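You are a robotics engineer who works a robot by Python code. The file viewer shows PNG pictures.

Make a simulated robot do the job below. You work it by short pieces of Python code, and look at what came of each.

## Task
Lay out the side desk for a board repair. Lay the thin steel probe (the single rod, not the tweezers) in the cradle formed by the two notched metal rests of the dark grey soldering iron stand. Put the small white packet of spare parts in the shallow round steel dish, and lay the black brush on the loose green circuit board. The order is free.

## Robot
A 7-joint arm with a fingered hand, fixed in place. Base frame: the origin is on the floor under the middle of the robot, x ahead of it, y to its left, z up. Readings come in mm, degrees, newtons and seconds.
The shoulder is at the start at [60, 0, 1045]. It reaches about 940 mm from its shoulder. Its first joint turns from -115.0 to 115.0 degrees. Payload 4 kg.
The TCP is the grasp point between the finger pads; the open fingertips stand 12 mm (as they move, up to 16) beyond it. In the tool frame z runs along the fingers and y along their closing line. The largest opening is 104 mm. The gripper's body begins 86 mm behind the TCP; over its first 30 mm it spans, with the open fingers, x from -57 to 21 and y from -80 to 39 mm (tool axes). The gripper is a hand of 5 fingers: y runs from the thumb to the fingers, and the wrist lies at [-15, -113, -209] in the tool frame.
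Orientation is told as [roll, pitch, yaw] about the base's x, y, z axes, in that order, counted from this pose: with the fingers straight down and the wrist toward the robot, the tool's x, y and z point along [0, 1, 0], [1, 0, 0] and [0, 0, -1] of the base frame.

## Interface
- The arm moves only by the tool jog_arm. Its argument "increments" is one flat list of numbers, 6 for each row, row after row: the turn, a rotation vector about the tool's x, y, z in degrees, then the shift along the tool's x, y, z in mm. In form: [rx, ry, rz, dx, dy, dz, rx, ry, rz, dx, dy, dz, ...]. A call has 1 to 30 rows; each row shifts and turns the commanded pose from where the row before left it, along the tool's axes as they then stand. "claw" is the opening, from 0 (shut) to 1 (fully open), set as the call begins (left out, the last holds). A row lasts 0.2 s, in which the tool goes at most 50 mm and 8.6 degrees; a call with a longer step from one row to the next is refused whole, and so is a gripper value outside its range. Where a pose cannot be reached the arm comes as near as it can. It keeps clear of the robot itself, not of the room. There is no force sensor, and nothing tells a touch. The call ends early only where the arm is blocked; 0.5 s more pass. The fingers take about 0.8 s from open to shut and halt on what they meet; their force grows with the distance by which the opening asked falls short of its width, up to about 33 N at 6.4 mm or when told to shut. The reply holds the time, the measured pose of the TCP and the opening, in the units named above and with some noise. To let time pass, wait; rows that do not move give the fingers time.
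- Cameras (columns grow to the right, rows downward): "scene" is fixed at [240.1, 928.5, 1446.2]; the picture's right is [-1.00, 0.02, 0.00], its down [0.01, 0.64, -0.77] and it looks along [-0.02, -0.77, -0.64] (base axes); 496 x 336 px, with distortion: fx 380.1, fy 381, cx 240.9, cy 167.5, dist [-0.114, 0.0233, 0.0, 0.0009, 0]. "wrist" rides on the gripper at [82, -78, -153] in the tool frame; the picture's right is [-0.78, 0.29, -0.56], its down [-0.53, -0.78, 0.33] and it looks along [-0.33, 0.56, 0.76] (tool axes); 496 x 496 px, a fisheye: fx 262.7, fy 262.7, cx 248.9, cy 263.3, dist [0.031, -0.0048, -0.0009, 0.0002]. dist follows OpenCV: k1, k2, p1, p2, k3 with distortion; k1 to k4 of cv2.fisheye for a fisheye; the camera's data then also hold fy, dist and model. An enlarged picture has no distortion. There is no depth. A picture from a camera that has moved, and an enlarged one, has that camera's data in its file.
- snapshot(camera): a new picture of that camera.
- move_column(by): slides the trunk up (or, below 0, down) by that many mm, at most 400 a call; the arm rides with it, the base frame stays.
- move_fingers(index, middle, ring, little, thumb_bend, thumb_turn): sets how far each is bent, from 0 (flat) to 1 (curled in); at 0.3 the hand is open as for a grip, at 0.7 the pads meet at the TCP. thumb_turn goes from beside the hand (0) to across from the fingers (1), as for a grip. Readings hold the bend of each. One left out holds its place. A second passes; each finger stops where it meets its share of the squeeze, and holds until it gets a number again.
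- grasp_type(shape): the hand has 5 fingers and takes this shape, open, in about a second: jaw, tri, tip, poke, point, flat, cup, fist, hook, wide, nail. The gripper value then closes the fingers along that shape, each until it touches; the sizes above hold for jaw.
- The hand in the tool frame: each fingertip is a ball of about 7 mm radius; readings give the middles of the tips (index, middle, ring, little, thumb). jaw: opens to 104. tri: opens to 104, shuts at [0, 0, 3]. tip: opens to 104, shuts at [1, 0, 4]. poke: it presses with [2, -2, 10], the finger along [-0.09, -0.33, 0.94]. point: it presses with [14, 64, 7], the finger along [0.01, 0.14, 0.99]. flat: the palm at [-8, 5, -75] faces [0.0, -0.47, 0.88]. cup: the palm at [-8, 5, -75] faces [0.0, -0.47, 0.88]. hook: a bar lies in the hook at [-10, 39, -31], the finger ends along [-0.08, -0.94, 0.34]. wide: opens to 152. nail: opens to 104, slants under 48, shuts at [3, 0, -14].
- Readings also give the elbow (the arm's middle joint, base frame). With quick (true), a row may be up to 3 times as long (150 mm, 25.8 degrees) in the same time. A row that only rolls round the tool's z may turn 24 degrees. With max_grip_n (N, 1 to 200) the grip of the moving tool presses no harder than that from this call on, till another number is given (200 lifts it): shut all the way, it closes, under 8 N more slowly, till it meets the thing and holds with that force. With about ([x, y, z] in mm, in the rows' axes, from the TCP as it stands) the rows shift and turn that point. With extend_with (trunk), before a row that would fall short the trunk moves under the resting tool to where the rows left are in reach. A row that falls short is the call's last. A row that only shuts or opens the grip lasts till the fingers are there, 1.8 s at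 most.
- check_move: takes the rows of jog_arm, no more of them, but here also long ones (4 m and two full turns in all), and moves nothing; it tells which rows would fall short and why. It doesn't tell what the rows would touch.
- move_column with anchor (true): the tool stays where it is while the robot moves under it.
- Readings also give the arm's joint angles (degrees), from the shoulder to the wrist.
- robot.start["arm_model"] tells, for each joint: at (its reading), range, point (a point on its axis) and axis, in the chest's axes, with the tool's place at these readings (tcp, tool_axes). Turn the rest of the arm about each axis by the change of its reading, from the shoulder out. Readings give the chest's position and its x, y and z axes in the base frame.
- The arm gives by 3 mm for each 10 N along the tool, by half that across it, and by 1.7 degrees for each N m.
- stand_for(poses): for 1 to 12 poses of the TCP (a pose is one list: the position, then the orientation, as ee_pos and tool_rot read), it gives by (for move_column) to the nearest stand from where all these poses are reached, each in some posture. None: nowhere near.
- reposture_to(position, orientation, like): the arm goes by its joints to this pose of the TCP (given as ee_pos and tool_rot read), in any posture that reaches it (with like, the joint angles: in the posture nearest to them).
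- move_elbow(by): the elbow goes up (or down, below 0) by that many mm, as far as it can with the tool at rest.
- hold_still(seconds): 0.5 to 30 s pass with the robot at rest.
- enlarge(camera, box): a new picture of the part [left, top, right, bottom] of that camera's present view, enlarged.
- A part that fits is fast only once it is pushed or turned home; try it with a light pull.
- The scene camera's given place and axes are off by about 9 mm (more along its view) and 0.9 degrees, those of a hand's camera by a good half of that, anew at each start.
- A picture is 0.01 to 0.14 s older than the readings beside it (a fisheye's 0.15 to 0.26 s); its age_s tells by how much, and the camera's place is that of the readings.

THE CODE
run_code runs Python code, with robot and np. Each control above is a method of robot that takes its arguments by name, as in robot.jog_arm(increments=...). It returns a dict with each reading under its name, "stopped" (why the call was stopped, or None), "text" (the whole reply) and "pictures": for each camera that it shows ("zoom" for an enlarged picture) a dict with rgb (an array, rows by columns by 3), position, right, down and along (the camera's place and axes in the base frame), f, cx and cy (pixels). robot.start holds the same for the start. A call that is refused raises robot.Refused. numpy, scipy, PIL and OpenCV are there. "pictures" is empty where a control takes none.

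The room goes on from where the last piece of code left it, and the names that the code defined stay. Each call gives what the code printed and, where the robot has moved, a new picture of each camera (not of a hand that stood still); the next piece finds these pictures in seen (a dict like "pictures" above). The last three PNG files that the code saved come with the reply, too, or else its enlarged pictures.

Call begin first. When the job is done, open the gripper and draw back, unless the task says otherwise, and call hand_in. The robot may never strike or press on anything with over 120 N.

Request:
begin()

```text
The code runs in /workdir/runs/start0.
time_s: 0.0
ee_pos: [532.5, -69.3, 1012.3]
tool_rot: [0.0, 0.1, 0.1]
opening: 103.6
shape: jaw
bend: [0.3, 0.3, 0.3, 0.3, 0.3, 0.97]
fingertips: [[5.9, 57.9, 2.4], [-11.1, 58.7, 5.0], [-28.3, 59.8, -0.2], [-43.2, 57.1, -18.6], [-0.1, -58.9, 1.9]]
joint angles: [22.6, 10.2, 10.2, 108.6, 14.1, 25.8, -23.9]
elbow: [118.4, -24.1, 1389.3]
trunk travel left (down, up): [-625.0, 365.0]
chest position: [1.1, 0.1, 1044.8]
chest axes: [[1.0, 0.0004, -0.001], [-0.0004, 1.0, -0.0004], [0.001, 0.0004, 1.0]]
at 0 s; pictures: scene, wrist
```

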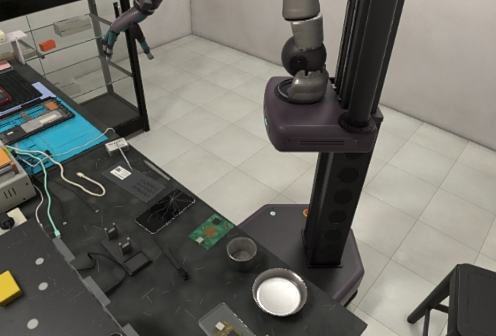

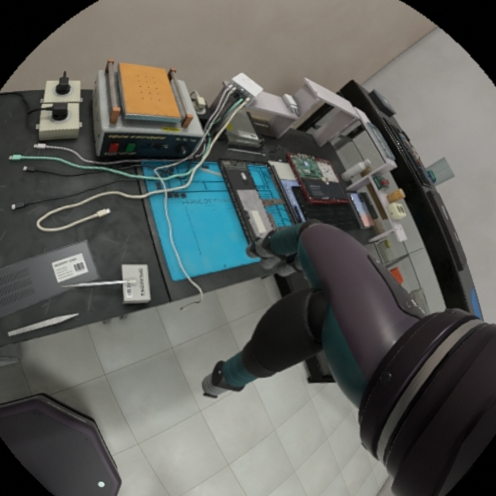

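```python
import json
from PIL import Image
for k,v in robot.start.items():
    if k!='pictures': print(k, v)
for k,v in robot.start['pictures'].items():
    print(k,{a:b for a,b in v.items() if a!='rgb'})
r=robot.enlarge(camera='scene',box=[0,120,330,336])
print({a:b for a,b in r['pictures']['zoom'].items() if a!='rgb'}, r['pictures']['zoom']['rgb'].shape)
r=robot.enlarge(camera='scene',box=[80,130,230,260])
r=robot.enlarge(camera='scene',box=[160,210,330,336])
```

```text
stopped None
text time_s: 0.0
ee_pos: [532.5, -69.3, 1012.3]
tool_rot: [0.0, 0.1, 0.1]
opening: 103.6
shape: jaw
bend: [0.3, 0.3, 0.3, 0.3, 0.3, 0.97]
fingertips: [[5.9, 57.9, 2.4], [-11.1, 58.7, 5.0], [-28.3, 59.8, -0.2], [-43.2, 57.1, -18.6], [-0.1, -58.9, 1.9]]
joint angles: [22.6, 10.2, 10.2, 108.6, 14.1, 25.8, -23.9]
elbow: [118.4, -24.1, 1389.3]
trunk travel left (down, up): [-625.0, 365.0]
chest position: [1.1, 0.1, 1044.8]
chest axes: [[1.0, 0.0004, -0.001], [-0.0004, 1.0, -0.0004], [0.001, 0.0004, 1.0]]
time_s 0.0
ee_pos [532.5, -69.3, 1012.3]
tool_rot [0.0, 0.1, 0.1]
opening 103.6
shape jaw
bend [0.3, 0.3, 0.3, 0.3, 0.3, 0.97]
fingertips [[5.9, 57.9, 2.4], [-11.1, 58.7, 5.0], [-28.3, 59.8, -0.2], [-43.2, 57.1, -18.6], [-0.1, -58.9, 1.9]]
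joint angles [22.6, 10.2, 10.2, 108.6, 14.1, 25.8, -23.9]
elbow [118.4, -24.1, 1389.3]
trunk travel left (down, up) [-625.0, 365.0]
chest position [1.1, 0.1, 1044.8]
chest axes [[1.0, 0.0004, -0.001], [-0.0004, 1.0, -0.0004], [0.001, 0.0004, 1.0]]
arm_model {'at': [22.63, 10.2, 10.21, 108.6, 14.1, 25.83, -23.94], 'range': [[-112.0, 112.0], [-18.0, 155.0], [-147.0, 147.0], [2.0, 152.0], [-164.0, 164.0], [-115.0, 115.0], [-172.0, 172.0]], 'point': [[59.0, -0.4, -99.8], [58.9, -0.4, 0.2], [76.0, -7.6, 103.5], [115.8, -24.4, 344.7], [212.2, -44.1, 291.1], [416.9, -86.1, 177.3], [459.1, -86.0, 121.4]], 'axis': [[0.001, 0.0004, -1.0], [0.3847, 0.923, 0.0008], [0.1625, -0.0685, 0.9843], [0.2176, 0.9755, 0.032], [0.8603, -0.1762, -0.4784], [0.3233, 0.914, 0.2449], [0.6027, 0.0006, -0.798]], 'slides': [False, False, False, False, False, False, False], 'tcp': [530.6, -70.9, -31.8], 'tool_axes': [[-0.0005, 1.0, 0.0004], [1.0, 0.0005, 0.001], [0.001, 0.0004, -1.0]]}
scene {'position': array([ 240.1,  928.5, 1446.2]), 'right': array([-0.9997,  0.0232,  0.    ]), 'down': array([ 0.0149,  0.643 , -0.7657]), 'along': array([-0.0177, -0.7655, -0.6432]), 'f': 380.1, 'cx': 240.9, 'cy': 167.5, 'fy': 381.0, 'dist': array([-0.114 ,  0.0233,  0.    ,  0.0009,  0.    ]), 'model': 'radial', 'age_s': 0.018}
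wrist {'position': array([ 456.6,   13. , 1165.2]), 'right': array([ 0.2965, -0.7769,  0.5555]), 'down': array([-0.7773, -0.5343, -0.3323]), 'along': array([ 0.5549, -0.3332, -0.7622]), 'f': 262.7, 'cx': 248.9, 'cy': 263.3, 'fy': 262.7, 'dist': array([ 0.031 , -0.0048, -0.0009,  0.0002]), 'model': 'fisheye', 'age_s': 0.232}
{'position': array([ 240.1,  928.5, 1446.2]), 'right': array([-0.9997,  0.0232,  0.    ]), 'down': array([ 0.0149,  0.643 , -0.7657]), 'along': array([-0.0177, -0.7655, -0.6432]), 'f': 537.9, 'cx': 366.3, 'cy': 72.8, 'age_s': 0.018} (331, 496, 3)
at 0 s; pictures: 002_zoom.png, 003_zoom.png, 004_zoom.png
```

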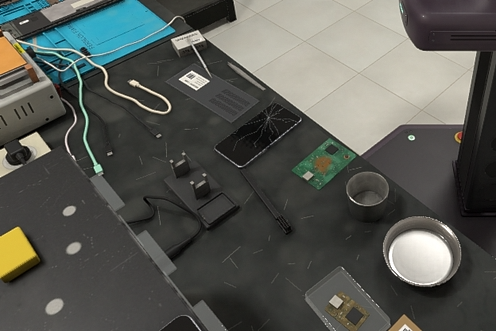

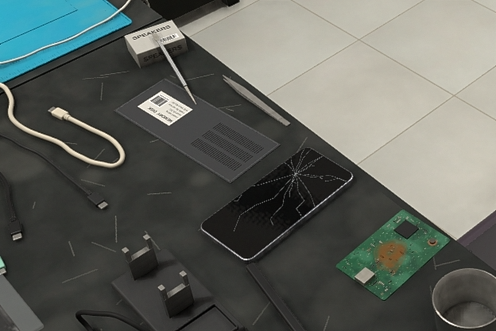

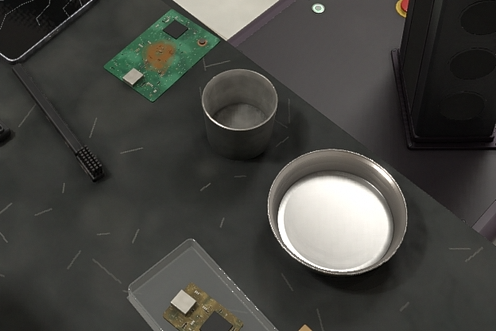

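```python
import cv2
def save(p,name,s=2):
    im=Image.fromarray(p['rgb'] if isinstance(p,dict) else p)
    im=im.resize((int(im.width*s),int(im.height*s)),Image.BICUBIC); im.save(name)
Z={}
def zoom(cam,box,name,s=2):
    p=robot.enlarge(camera=cam,box=box)['pictures']['zoom']; Z[name]=p; save(p,name+'.png',s); return p
zoom('scene',[95,130,175,200],'a')
zoom('scene',[75,210,165,290],'b')
zoom('wrist',[0,220,170,360],'c')
```

```text
at 0 s; pictures: a.png, b.png, c.png
```

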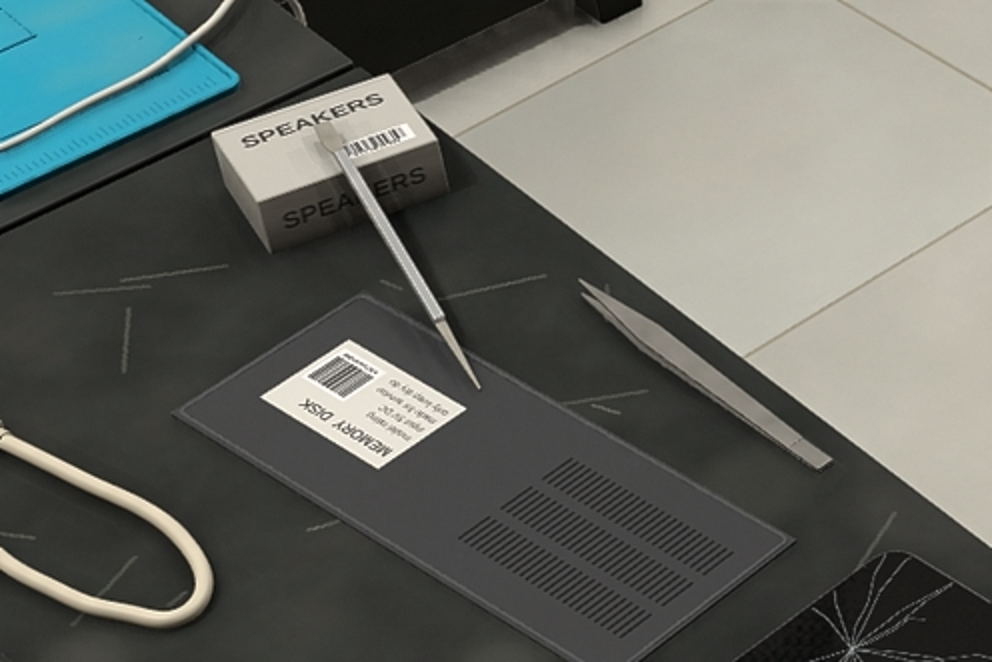

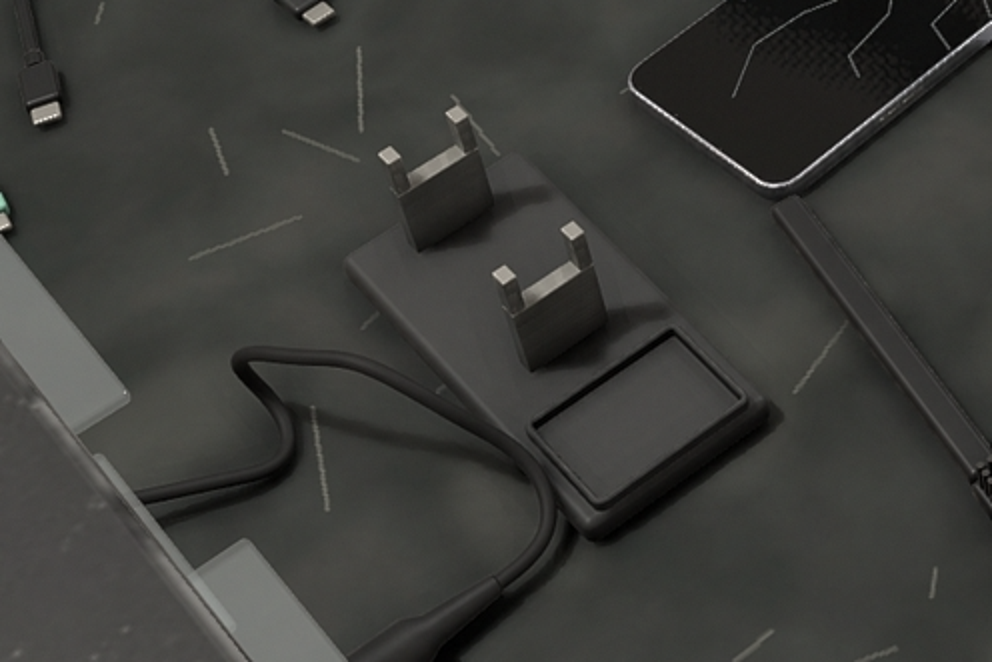

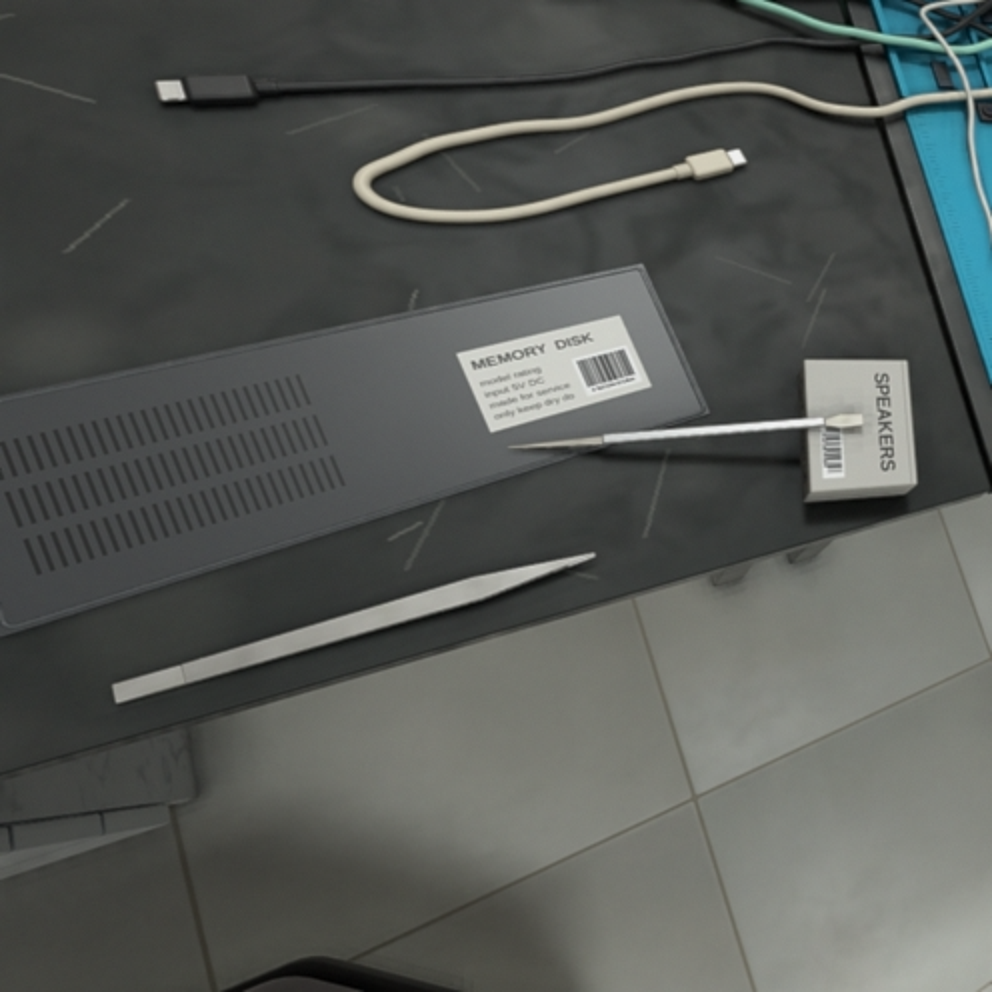

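```python
from scipy.spatial.transform import Rotation as Rot
np.set_printoptions(precision=1,suppress=True,linewidth=150)
def ray(p,u,v,s=1):
    u=(u+.5)/s-.5; v=(v+.5)/s-.5
    fy=p.get('fy',p['f'])
    K=np.array([[p['f'],0,p['cx']],[0,fy,p['cy']],[0,0,1.]])
    m=p.get('model')
    if m=='fisheye':
        x,y=cv2.fisheye.undistortPoints(np.array([[[u,v]]],float),K,np.array(p['dist'],float))[0,0]
    elif m=='radial':
        x,y=cv2.undistortPoints(np.array([[[u,v]]],float),K,np.array(p['dist'],float))[0,0]
    else: x,y=(u-p['cx'])/p['f'],(v-p['cy'])/fy
    d=x*np.array(p['right'])+y*np.array(p['down'])+np.array(p['along'])
    return np.array(p['position'],float),d/np.linalg.norm(d)
def tri(*rays):
    A=np.zeros((3,3));b=np.zeros(3)
    for o,d in rays:
        M=np.eye(3)-np.outer(d,d);A+=M;b+=M@o
    x=np.linalg.solve(A,b)
    return x,np.array([np.linalg.norm(np.cross(x-o,d)) for o,d in rays])
def onz(r,z):
    o,d=r; return o+d*(z-o[2])/d[2]
def proj(p,X,s=1):
    X=np.atleast_2d(np.array(X,float))-np.array(p['position'])
    c=np.stack([X@p['right'],X@p['down'],X@p['along']],1)
    fy=p.get('fy',p['f'])
    K=np.array([[p['f'],0,p['cx']],[0,fy,p['cy']],[0,0,1.]])
    m=p.get('model')
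    if m=='fisheye': uv=cv2.fisheye.projectPoints(c[None],np.zeros(3),np.zeros(3),K,np.array(p['dist'],float))[0][0]
    elif m=='radial': uv=cv2.projectPoints(c,np.zeros(3),np.zeros(3),K,np.array(p['dist'],float))[0][:,0]
    else: uv=np.stack([c[:,0]/c[:,2]*p['f']+p['cx'],c[:,1]/c[:,2]*fy+p['cy']],1)
    return (uv+.5)*s-.5
for n,a,c in [('probe tip',(479,388),(510,447)),('probe end',(322,124),(862,420)),('tw tip',(582,281),(596,554)),('tw end',(826,464),(116,693)),
  ('TL',(211,131),(908,360)),('TR',(388,73),(916,485)),('BR',(438,141),(808,494)),('BL',(259,203),(805,360)),('plate c',(364,291),(709,412)),('plate c2',(172,413),(642,264))]:
    print(n,*tri(ray(Z['a'],*a,2),ray(Z['c'],*c,2)))
```

```text
probe tip [530.3 103.3 745.5] [0.5 0.5]
probe end [593.6   6.2 774.7] [0.9 0.9]
tw tip [507.7  57.  749.7] [0.7 0.7]
tw end [422.8 136.4 741.6] [0.9 0.9]
TL [629.8   4.1 770.8] [1.5 1.5]
TR [580.9 -27.  771. ] [0.5 0.5]
BR [557.9   7.4 768.4] [0.6 0.6]
BL [607.1  38.6 767.9] [1.1 1.1]
plate c [574.8  57.4 747.2] [0.7 0.7]
plate c2 [618.6 113.7 745.6] [2.4 2.4]
at 0 s; pictures: none, as the robot has not moved
```

```python
S0=robot.start['pictures']['scene']
for n,uv,z in [('rest1',(110,230),785),('rest2',(125,244),785),('brush end',(160,248),750),('brush head',(185,277),755),('board',(211,231),747),('cup',(241,249),795),('dish',(279,292),760),('phone',(166,211),752),('edge1',(135,147),745),('edge2',(365,320),745),('shelf',(55,235),745),('shelf',(55,235),900),('shelf2',(120,325),900)]:
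    print(n,onz(ray(S0,*uv),z))
R0=np.array([[0,1,0],[1,0,0],[0,0,-1.]]).T
def R_of(rpy): return Rot.from_euler('xyz',rpy,degrees=True).as_matrix()@R0
def rpy_of(R): return Rot.from_matrix(R@R0.T).as_euler('xyz',degrees=True)
zoom('scene',[0,190,170,336],'a')
zoom('scene',[150,200,240,290],'b')
zoom('scene',[215,225,315,325],'c')
```

```text
rest1 [527.6 357.1 785. ]
rest2 [484.3 397.9 785. ]
brush end [413.2 382.1 750. ]
brush head [348.3 464.1 755. ]
board [297.9 330.5 747. ]
cup [228.2 422.9 795. ]
dish [152.7 507.5 760. ]
phone [413.2 267.5 752. ]
edge1 [546.4 -12.1 745. ]
edge2 [-14.1 568.5 745. ]
shelf [679.  338.1 745. ]
shelf [582.  468.6 900. ]
shelf2 [418.8 647.8 900. ]
at 0 s; pictures: a.png, b.png, c.png
```

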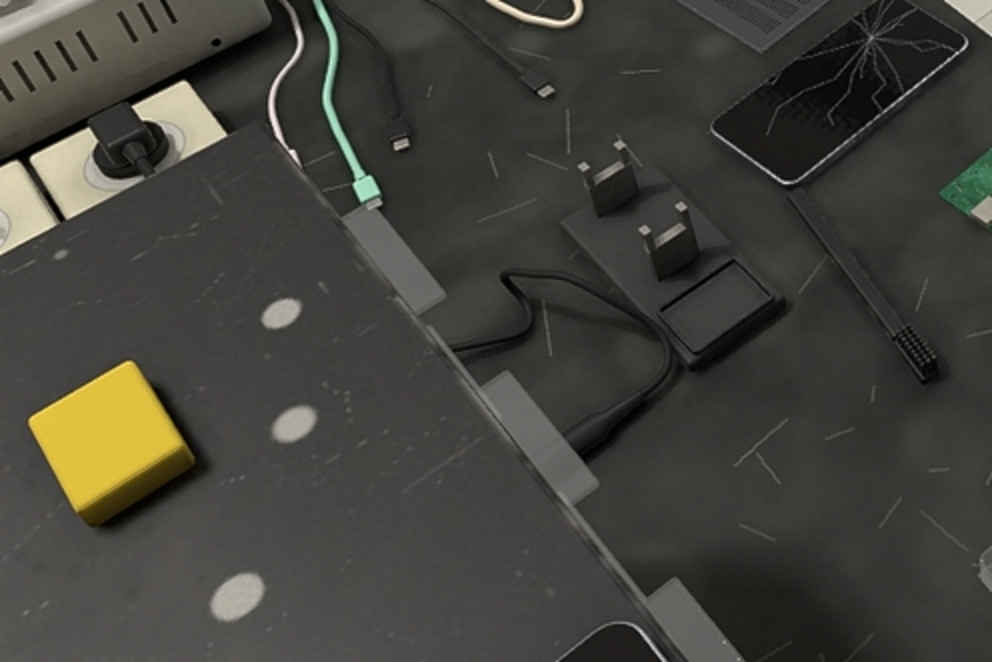

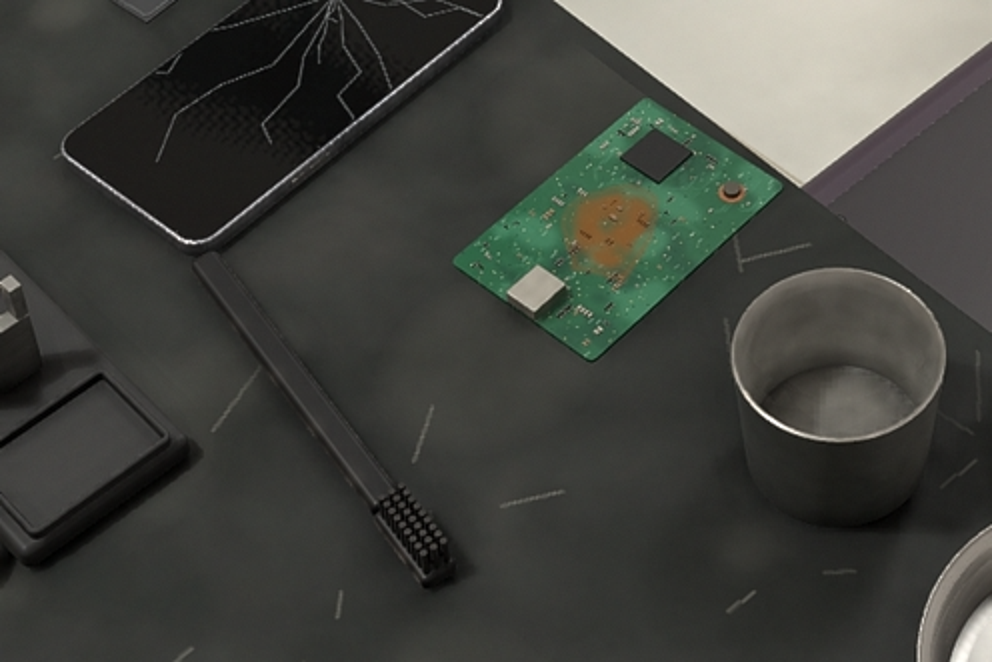

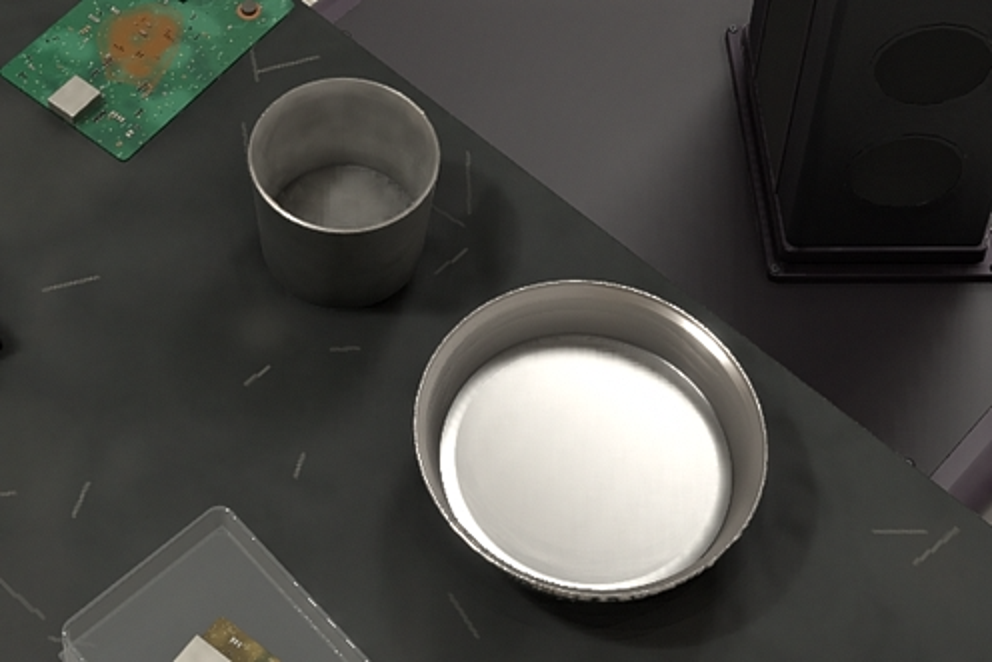

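```python
last=robot.start
def upd(r):
    global last
    last=r; return r
def pose():
    return np.array(last['ee_pos'],float),R_of(last['tool_rot'])
def rows_to(p0,Ra,p1,Rb,step=30,astep=6):
    rv=Rot.from_matrix(Ra.T@Rb).as_rotvec()
    n=int(max(1,np.ceil(np.linalg.norm(p1-p0)/step),np.ceil(np.degrees(np.linalg.norm(rv))/astep)))
    rows=[];R=Ra.copy()
    for i in range(n):
        rows.append(list(np.degrees(rv/n))+list(R.T@((p1-p0)/n)))
        R=R@Rot.from_rotvec(rv/n).as_matrix()
    return rows
def flat(rows): return [float(x) for r in rows for x in r]
def st(r=None):
    r=r or last
    print('t',r['time_s'],'pos',r['ee_pos'],'rot',r['tool_rot'],'open',r['opening'],'stopped',r['stopped'],'J',r['joint angles'])
def go(p,rpy=None,step=30,astep=6,check=False,quiet=False,**kw):
    p0,Ra=pose(); Rb=Ra if rpy is None else R_of(rpy)
    rows=rows_to(p0,Ra,np.array(p,float),Rb,step,astep)
    if check:
        print(robot.check_move(increments=flat(rows_to(p0,Ra,np.array(p,float),Rb,50,8.6)))['text']); return
    for i in range(0,len(rows),30):
        r=upd(robot.jog_arm(increments=flat(rows[i:i+30]),**kw))
        if r['stopped']: break
    if not quiet or r['stopped']: st(r)
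    return r
go([450,120,1012],[0,0,44],check=True)
r=go([450,120,1012],[0,0,44])
print(r['text'])
W1=robot.snapshot(camera='wrist')['pictures']['wrist']; save(W1,'w.png',2)
```

```text
every row is in reach
fingertips at the last pose, as now bent (base frame): [[487.0, 163.0, 1009.0], [499.0, 152.0, 1008.0], [511.0, 140.0, 1012.0], [520.0, 127.0, 1031.0], [407.0, 78.0, 1010.0]]
t 2.2 pos [450.0, 120.0, 1012.5] rot [-0.3, -0.1, 43.9] open 103.6 stopped None J [20.1, 2.6, 26.0, 117.2, 37.1, 35.7, -64.2]
time_s: 2.2
ee_pos: [450.0, 120.0, 1012.5]
tool_rot: [-0.3, -0.1, 43.9]
opening: 103.6
shape: jaw
bend: [0.3, 0.3, 0.3, 0.3, 0.3, 0.97]
fingertips: [[5.9, 57.9, 2.4], [-11.1, 58.7, 5.0], [-28.3, 59.8, -0.2], [-43.2, 57.1, -18.6], [-0.1, -58.9, 1.9]]
joint angles: [20.1, 2.6, 26.0, 117.2, 37.1, 35.7, -64.2]
elbow: [74.6, -5.0, 1395.7]
joints allow a turn about the tool's z of: [20.0, -180.0]
trunk travel left (down, up): [-625.0, 365.0]
chest position: [0.8, 0.4, 1044.8]
chest axes: [[1.0, 0.0, -0.0008], [0.0, 1.0, -0.0007], [0.0008, 0.0007, 1.0]]
at 2 s; pictures: scene, wrist, w.png
```

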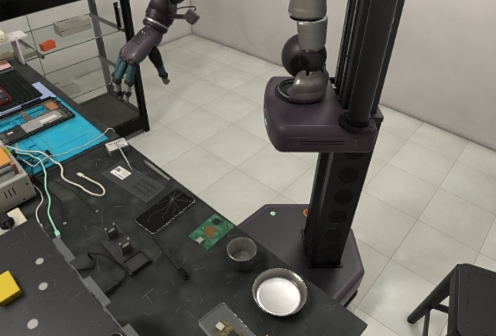

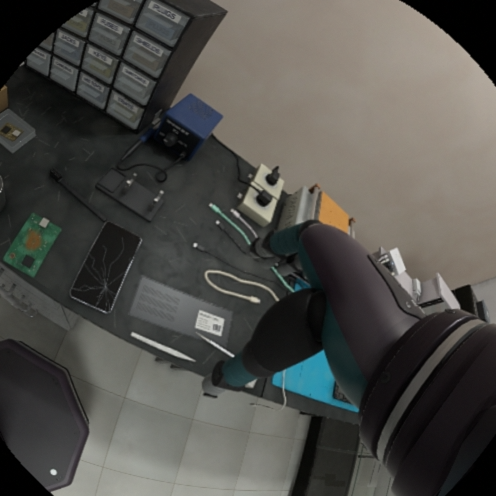

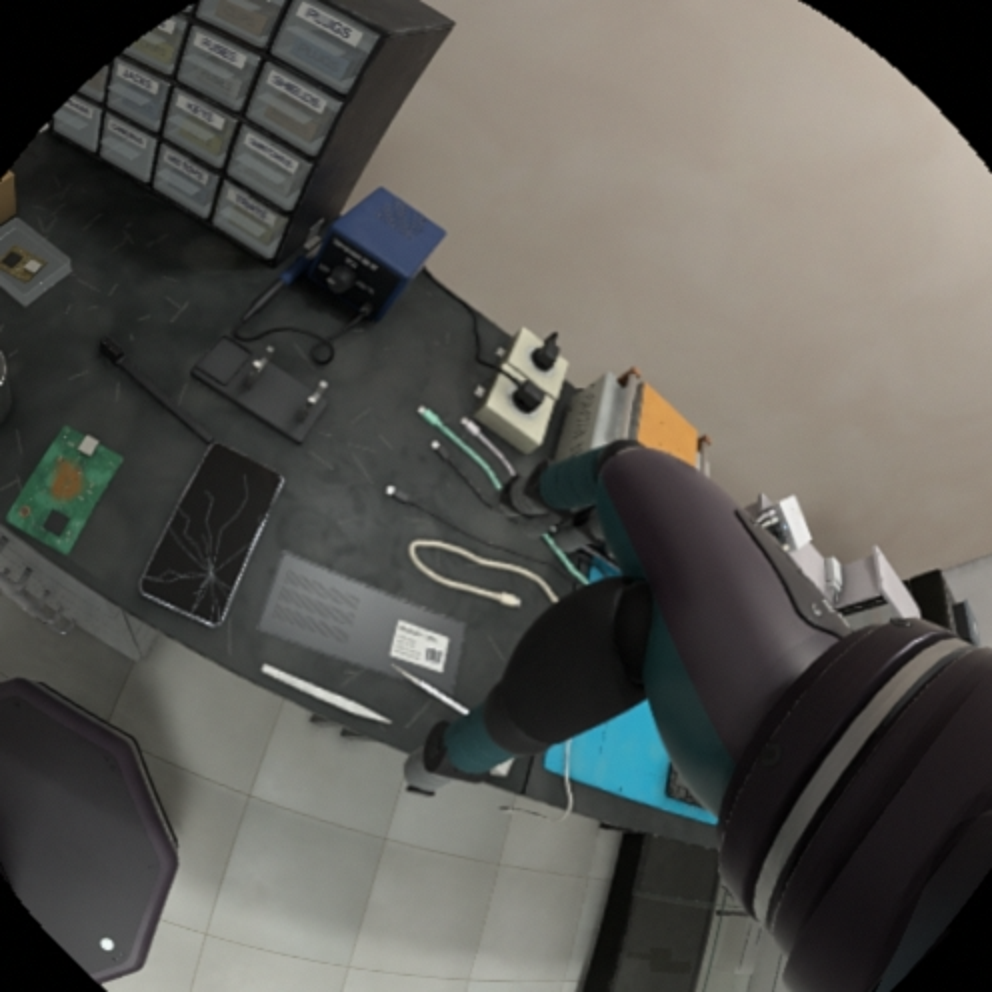

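```python
print('cab top', tri(ray(W1,378,33,2),ray(Z['a'],262,122,2)))
print('cab bottom', onz(ray(W1,275,262,2),745), onz(ray(W1,45,135,2),745))
VIEWS=[]
def rec(name,box=None,s=2,sv=True):
    if box is None: r=robot.snapshot(camera='wrist'); p=r['pictures']['wrist']
    else: r=robot.enlarge(camera='wrist',box=box); p=r['pictures']['zoom']
    p=dict(p); p['tcp']=np.array(r.get('ee_pos',last['ee_pos'])); p['rpy']=np.array(r.get('tool_rot',last['tool_rot'])); p['name']=name
    Z[name]=p; VIEWS.append(p)
    if sv: save(p,name+'.png',s)
    return p
rec('v1full',sv=False)
rec('v1a',[85,145,185,245])
rec('v1b',[0,160,130,290])
rec('v1c',[120,270,270,400])
print(Z['v1a']['tcp'],Z['v1a']['position'],Z['v1a']['f'])
```

```text
cab top (array([ 530.2,  552.8, 1030.8]), array([12.2, 12.2]))
cab bottom [525.3 552.  745. ] [246.7 801.1 745. ]
[ 450.   120.  1012.5] [ 337.6  125.  1164.7] 956.1
at 2 s; pictures: v1a.png, v1b.png, v1c.png
```

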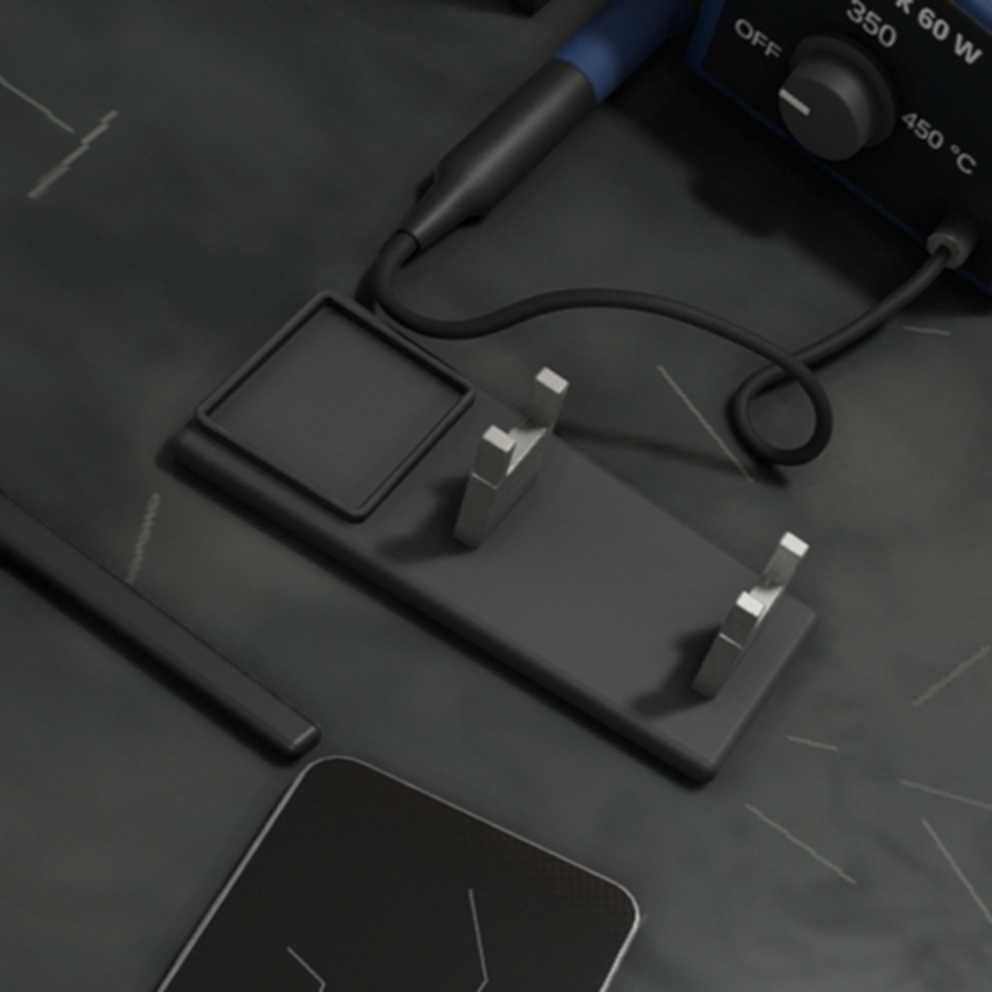

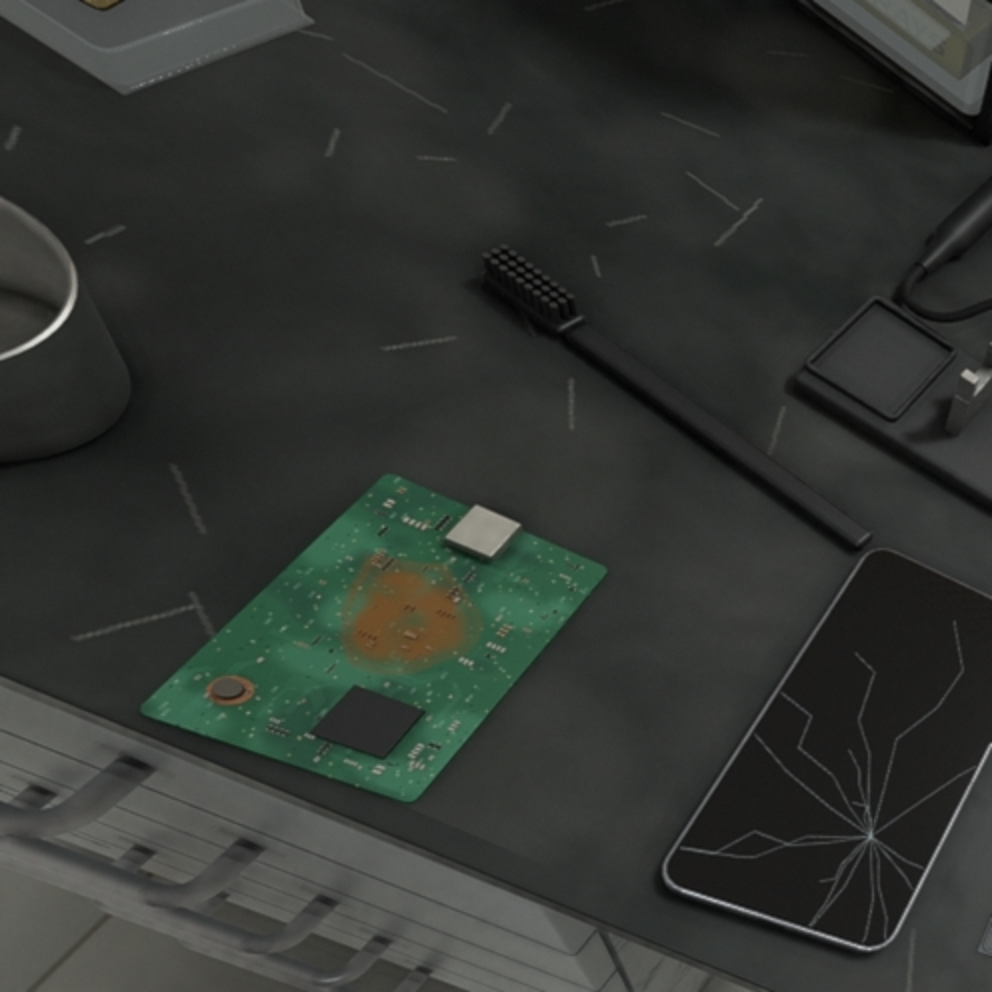

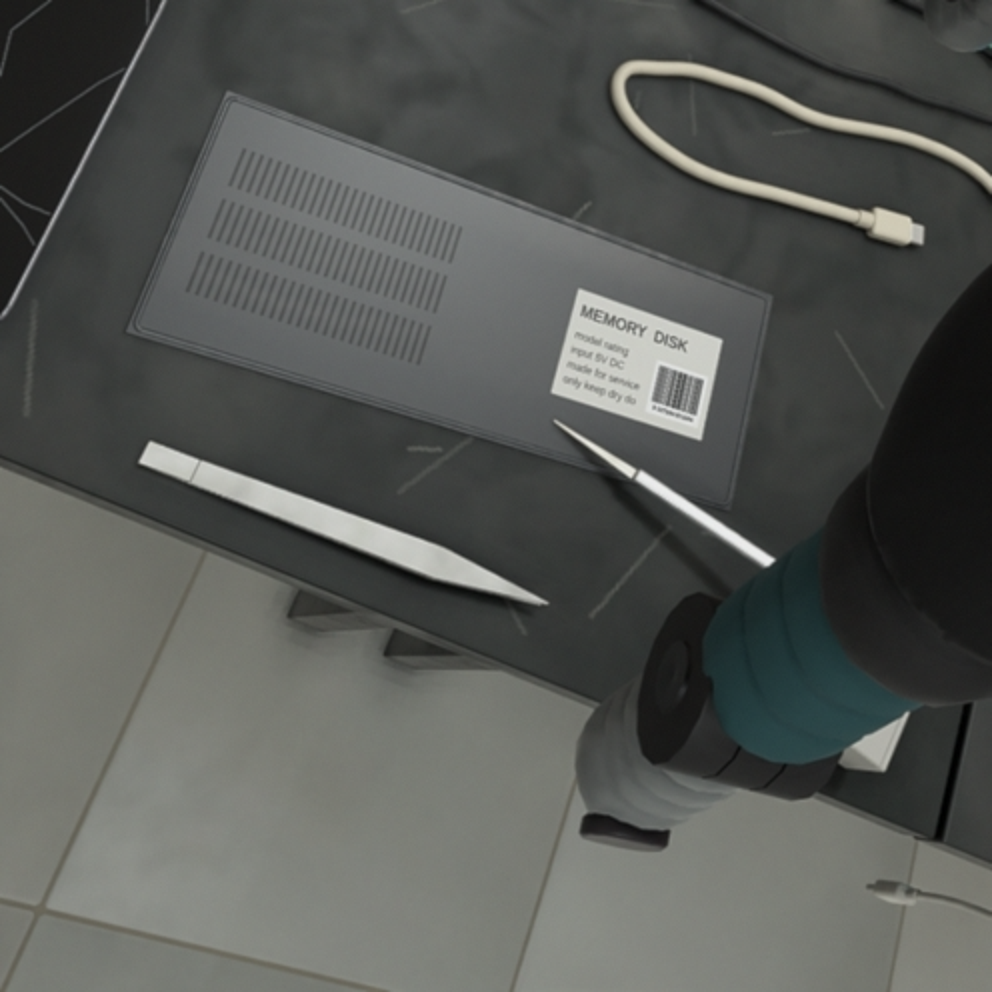

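```python
def look(name,X,half=60,sv=True,s=2):
    # enlarge the wrist view around world point X
    p0,R=pose()
    cam=dict(robot.start['pictures']['wrist'])
    c=p0+R@CAM_P; cam.update(position=c,right=R@CAM_R[:,0],down=R@CAM_R[:,1],along=R@CAM_R[:,2])
    u,v=proj(cam,X)[0]
    u=np.clip(u,half,496-half); v=np.clip(v,half,496-half)
    return rec(name,[int(u-half),int(v-half),int(u-half)+2*half,int(v-half)+2*half],s=s,sv=sv)
w=Z['v1full']; R=R_of(w['rpy'])
CAM_P=R.T@(w['position']-w['tcp']); CAM_R=R.T@np.stack([w['right'],w['down'],w['along']],1)
print(CAM_P,np.round(CAM_R,3).tolist())
PR=[565,55,755]
go([590,50,930],[0,0,44]); robot.hold_still(seconds=0.5)
look('v2p',PR,70); rec('v2full',sv=False); look('v2q',[470,170,745],70,sv=False)
go([600,80,930],[0,0,75]); robot.hold_still(seconds=0.5)
look('v3p',PR,70); rec('v3full',sv=False); look('v3q',[470,170,745],70,sv=False)
go([540,-10,930],[0,0,5]); robot.hold_still(seconds=0.5)
look('v4p',PR,70); rec('v4full',sv=False); look('v4q',[470,170,745],70,sv=False)
```

```text
[  80.7  -77.3 -152.8] [[-0.777, -0.534, -0.333], [0.296, -0.778, 0.555], [-0.555, 0.333, 0.762]]
t 4.7 pos [589.0, 49.5, 929.2] rot [0.1, 0.2, 44.0] open 103.6 stopped None J [21.1, 31.9, 21.5, 96.1, 30.8, 32.3, -72.3]
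t 6.9 pos [599.9, 79.7, 930.5] rot [0.1, -0.1, 75.4] open 103.6 stopped None J [21.5, 42.3, 27.6, 80.5, 22.5, 53.8, -89.3]
t 10.4 pos [539.5, -9.8, 929.1] rot [0.1, 0.1, 4.5] open 103.6 stopped None J [6.0, 18.5, 0.7, 114.2, 28.5, 12.1, -36.0]
at 11 s; pictures: scene, wrist, v2p.png, v3p.png, v4p.png
```

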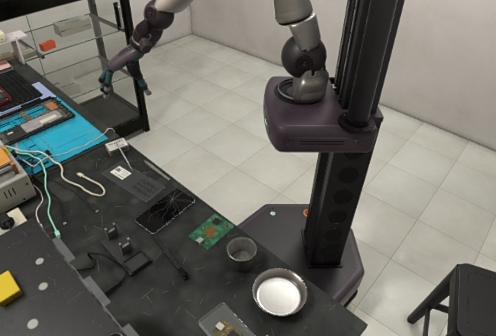

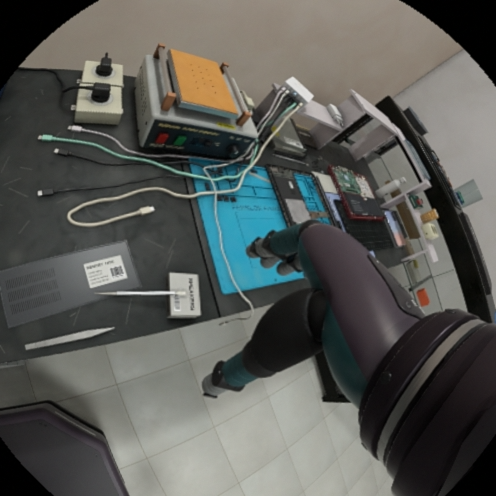

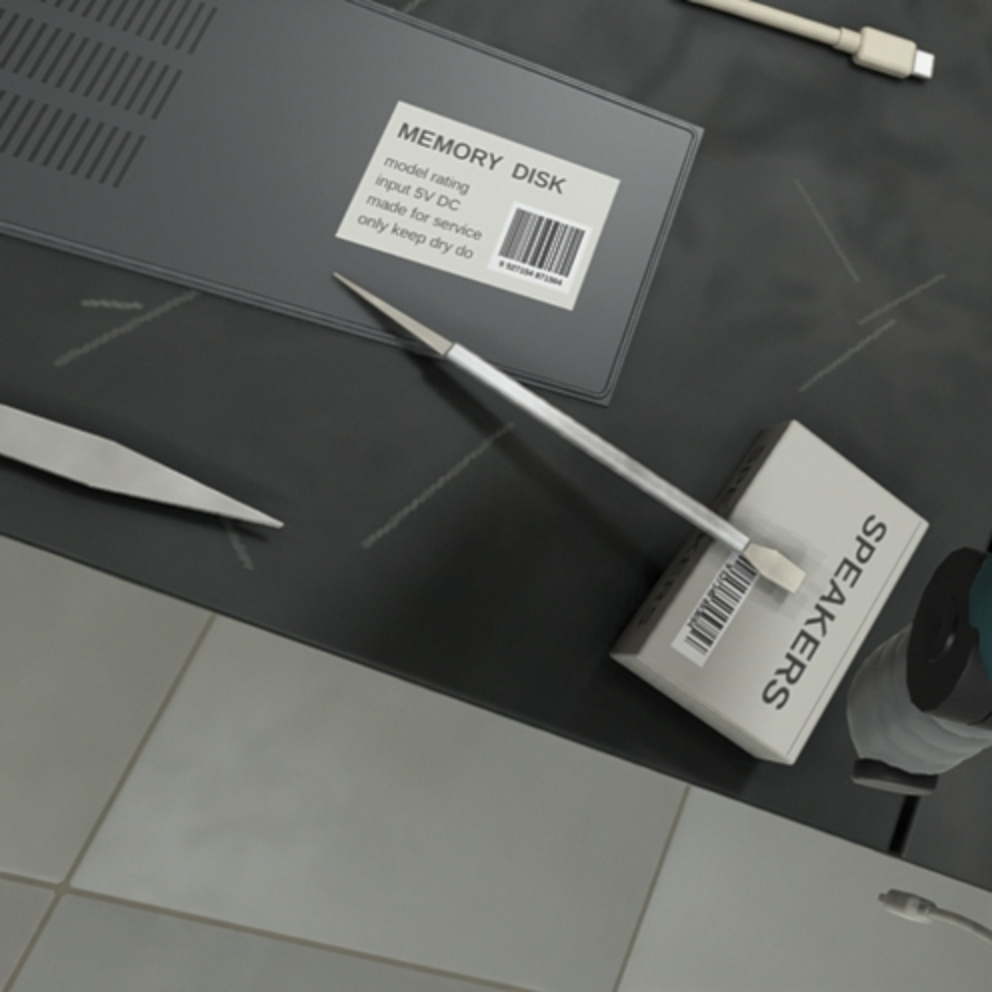

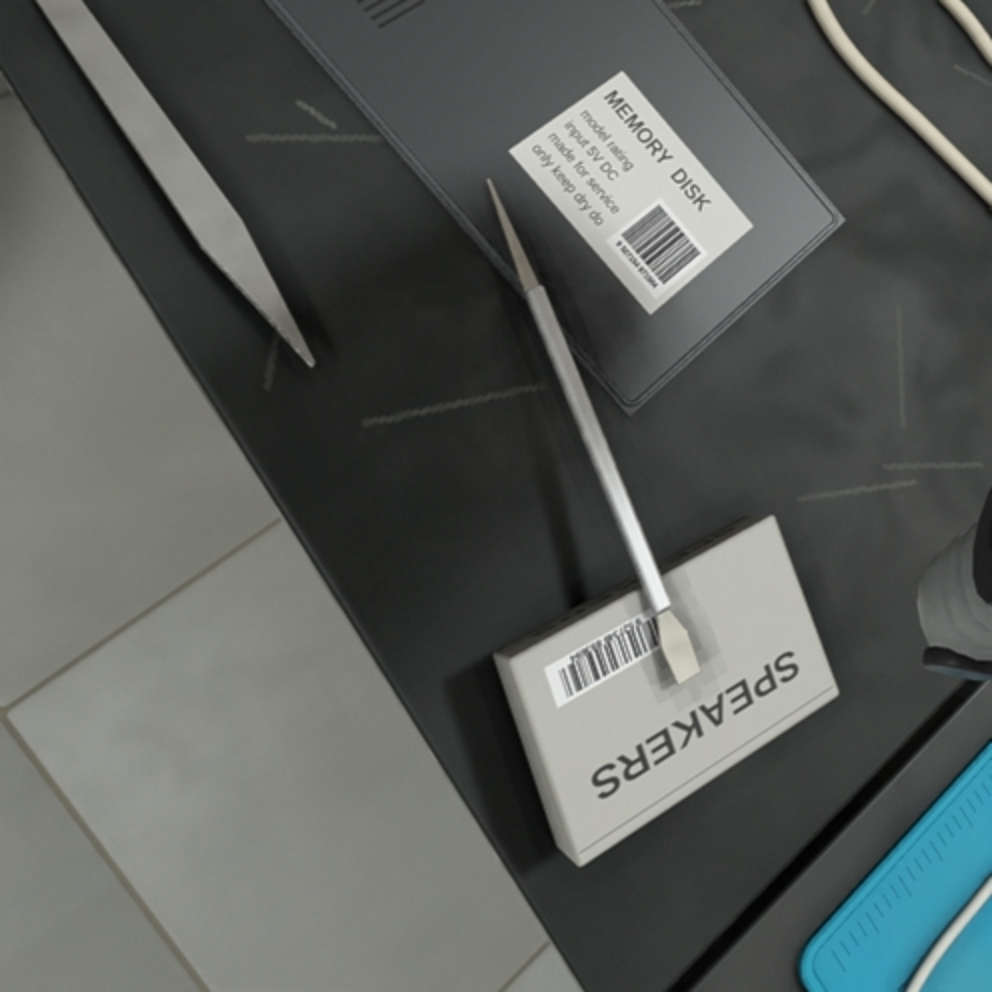

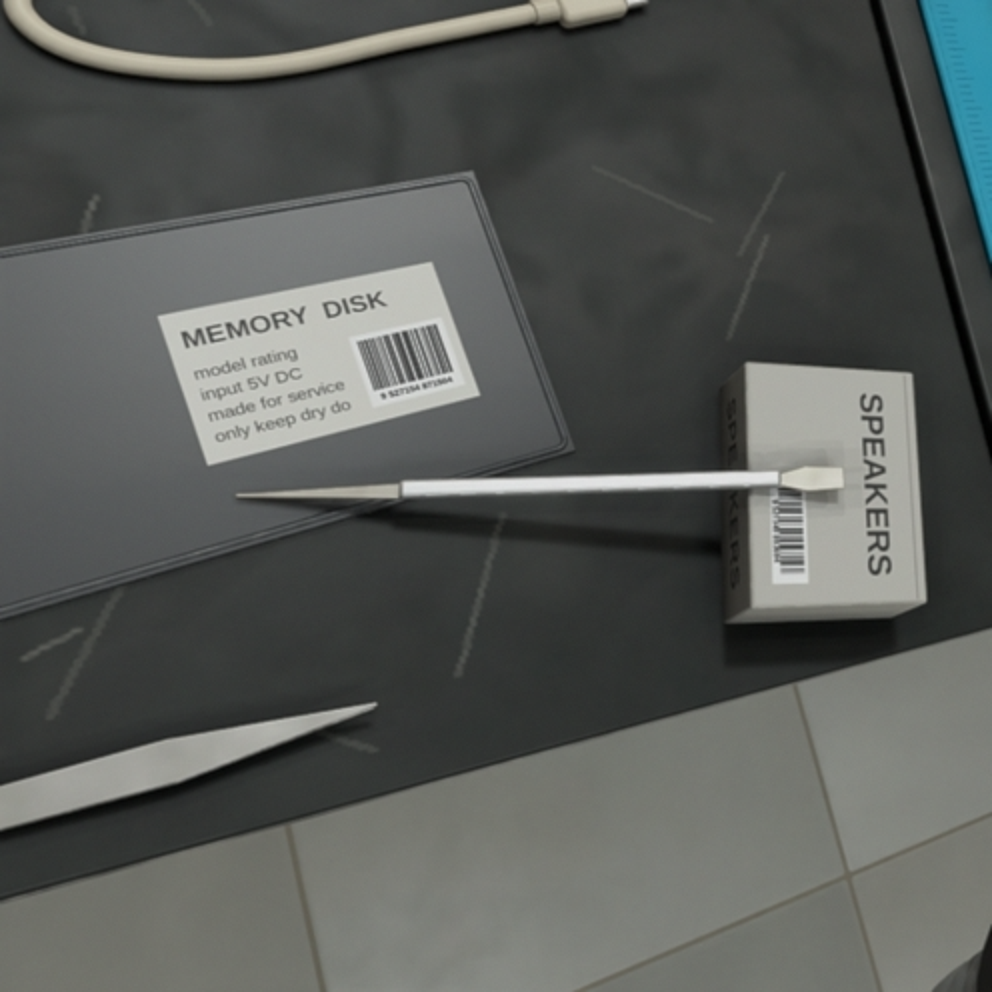

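```python
ST=[505,377,775]
go([500,250,960],[0,0,10]); robot.hold_still(seconds=0.5)
look('v5s',ST,55); rec('v5full',sv=False); look('v5b',[350,390,745],70,sv=False)
go([520,360,930],[0,0,44]); robot.hold_still(seconds=0.5)
look('v6s',ST,70); rec('v6full',sv=False); look('v6b',[350,390,745],70,sv=False)
go([510,390,930],[0,0,80]); robot.hold_still(seconds=0.5)
look('v7s',ST,70); rec('v7full',sv=False); look('v7b',[350,390,745],70,sv=False)
```

```text
t 13.2 pos [499.2, 249.7, 961.8] rot [-0.1, 0.0, 9.7] open 103.6 stopped None J [-66.8, 23.0, -40.9, 107.7, 3.2, 19.7, 20.5]
t 16.3 pos [517.8, 360.9, 928.1] rot [0.3, -0.2, 44.4] open 103.6 stopped None J [-31.8, 32.0, 3.6, 93.7, 14.7, 18.1, -22.6]
t 18.4 pos [510.9, 389.3, 930.1] rot [-0.4, 0.1, 80.0] open 103.6 stopped None J [-13.2, 42.0, 28.7, 81.3, 13.8, 35.4, -58.7]
at 19 s; pictures: scene, wrist, v5s.png, v6s.png, v7s.png
```

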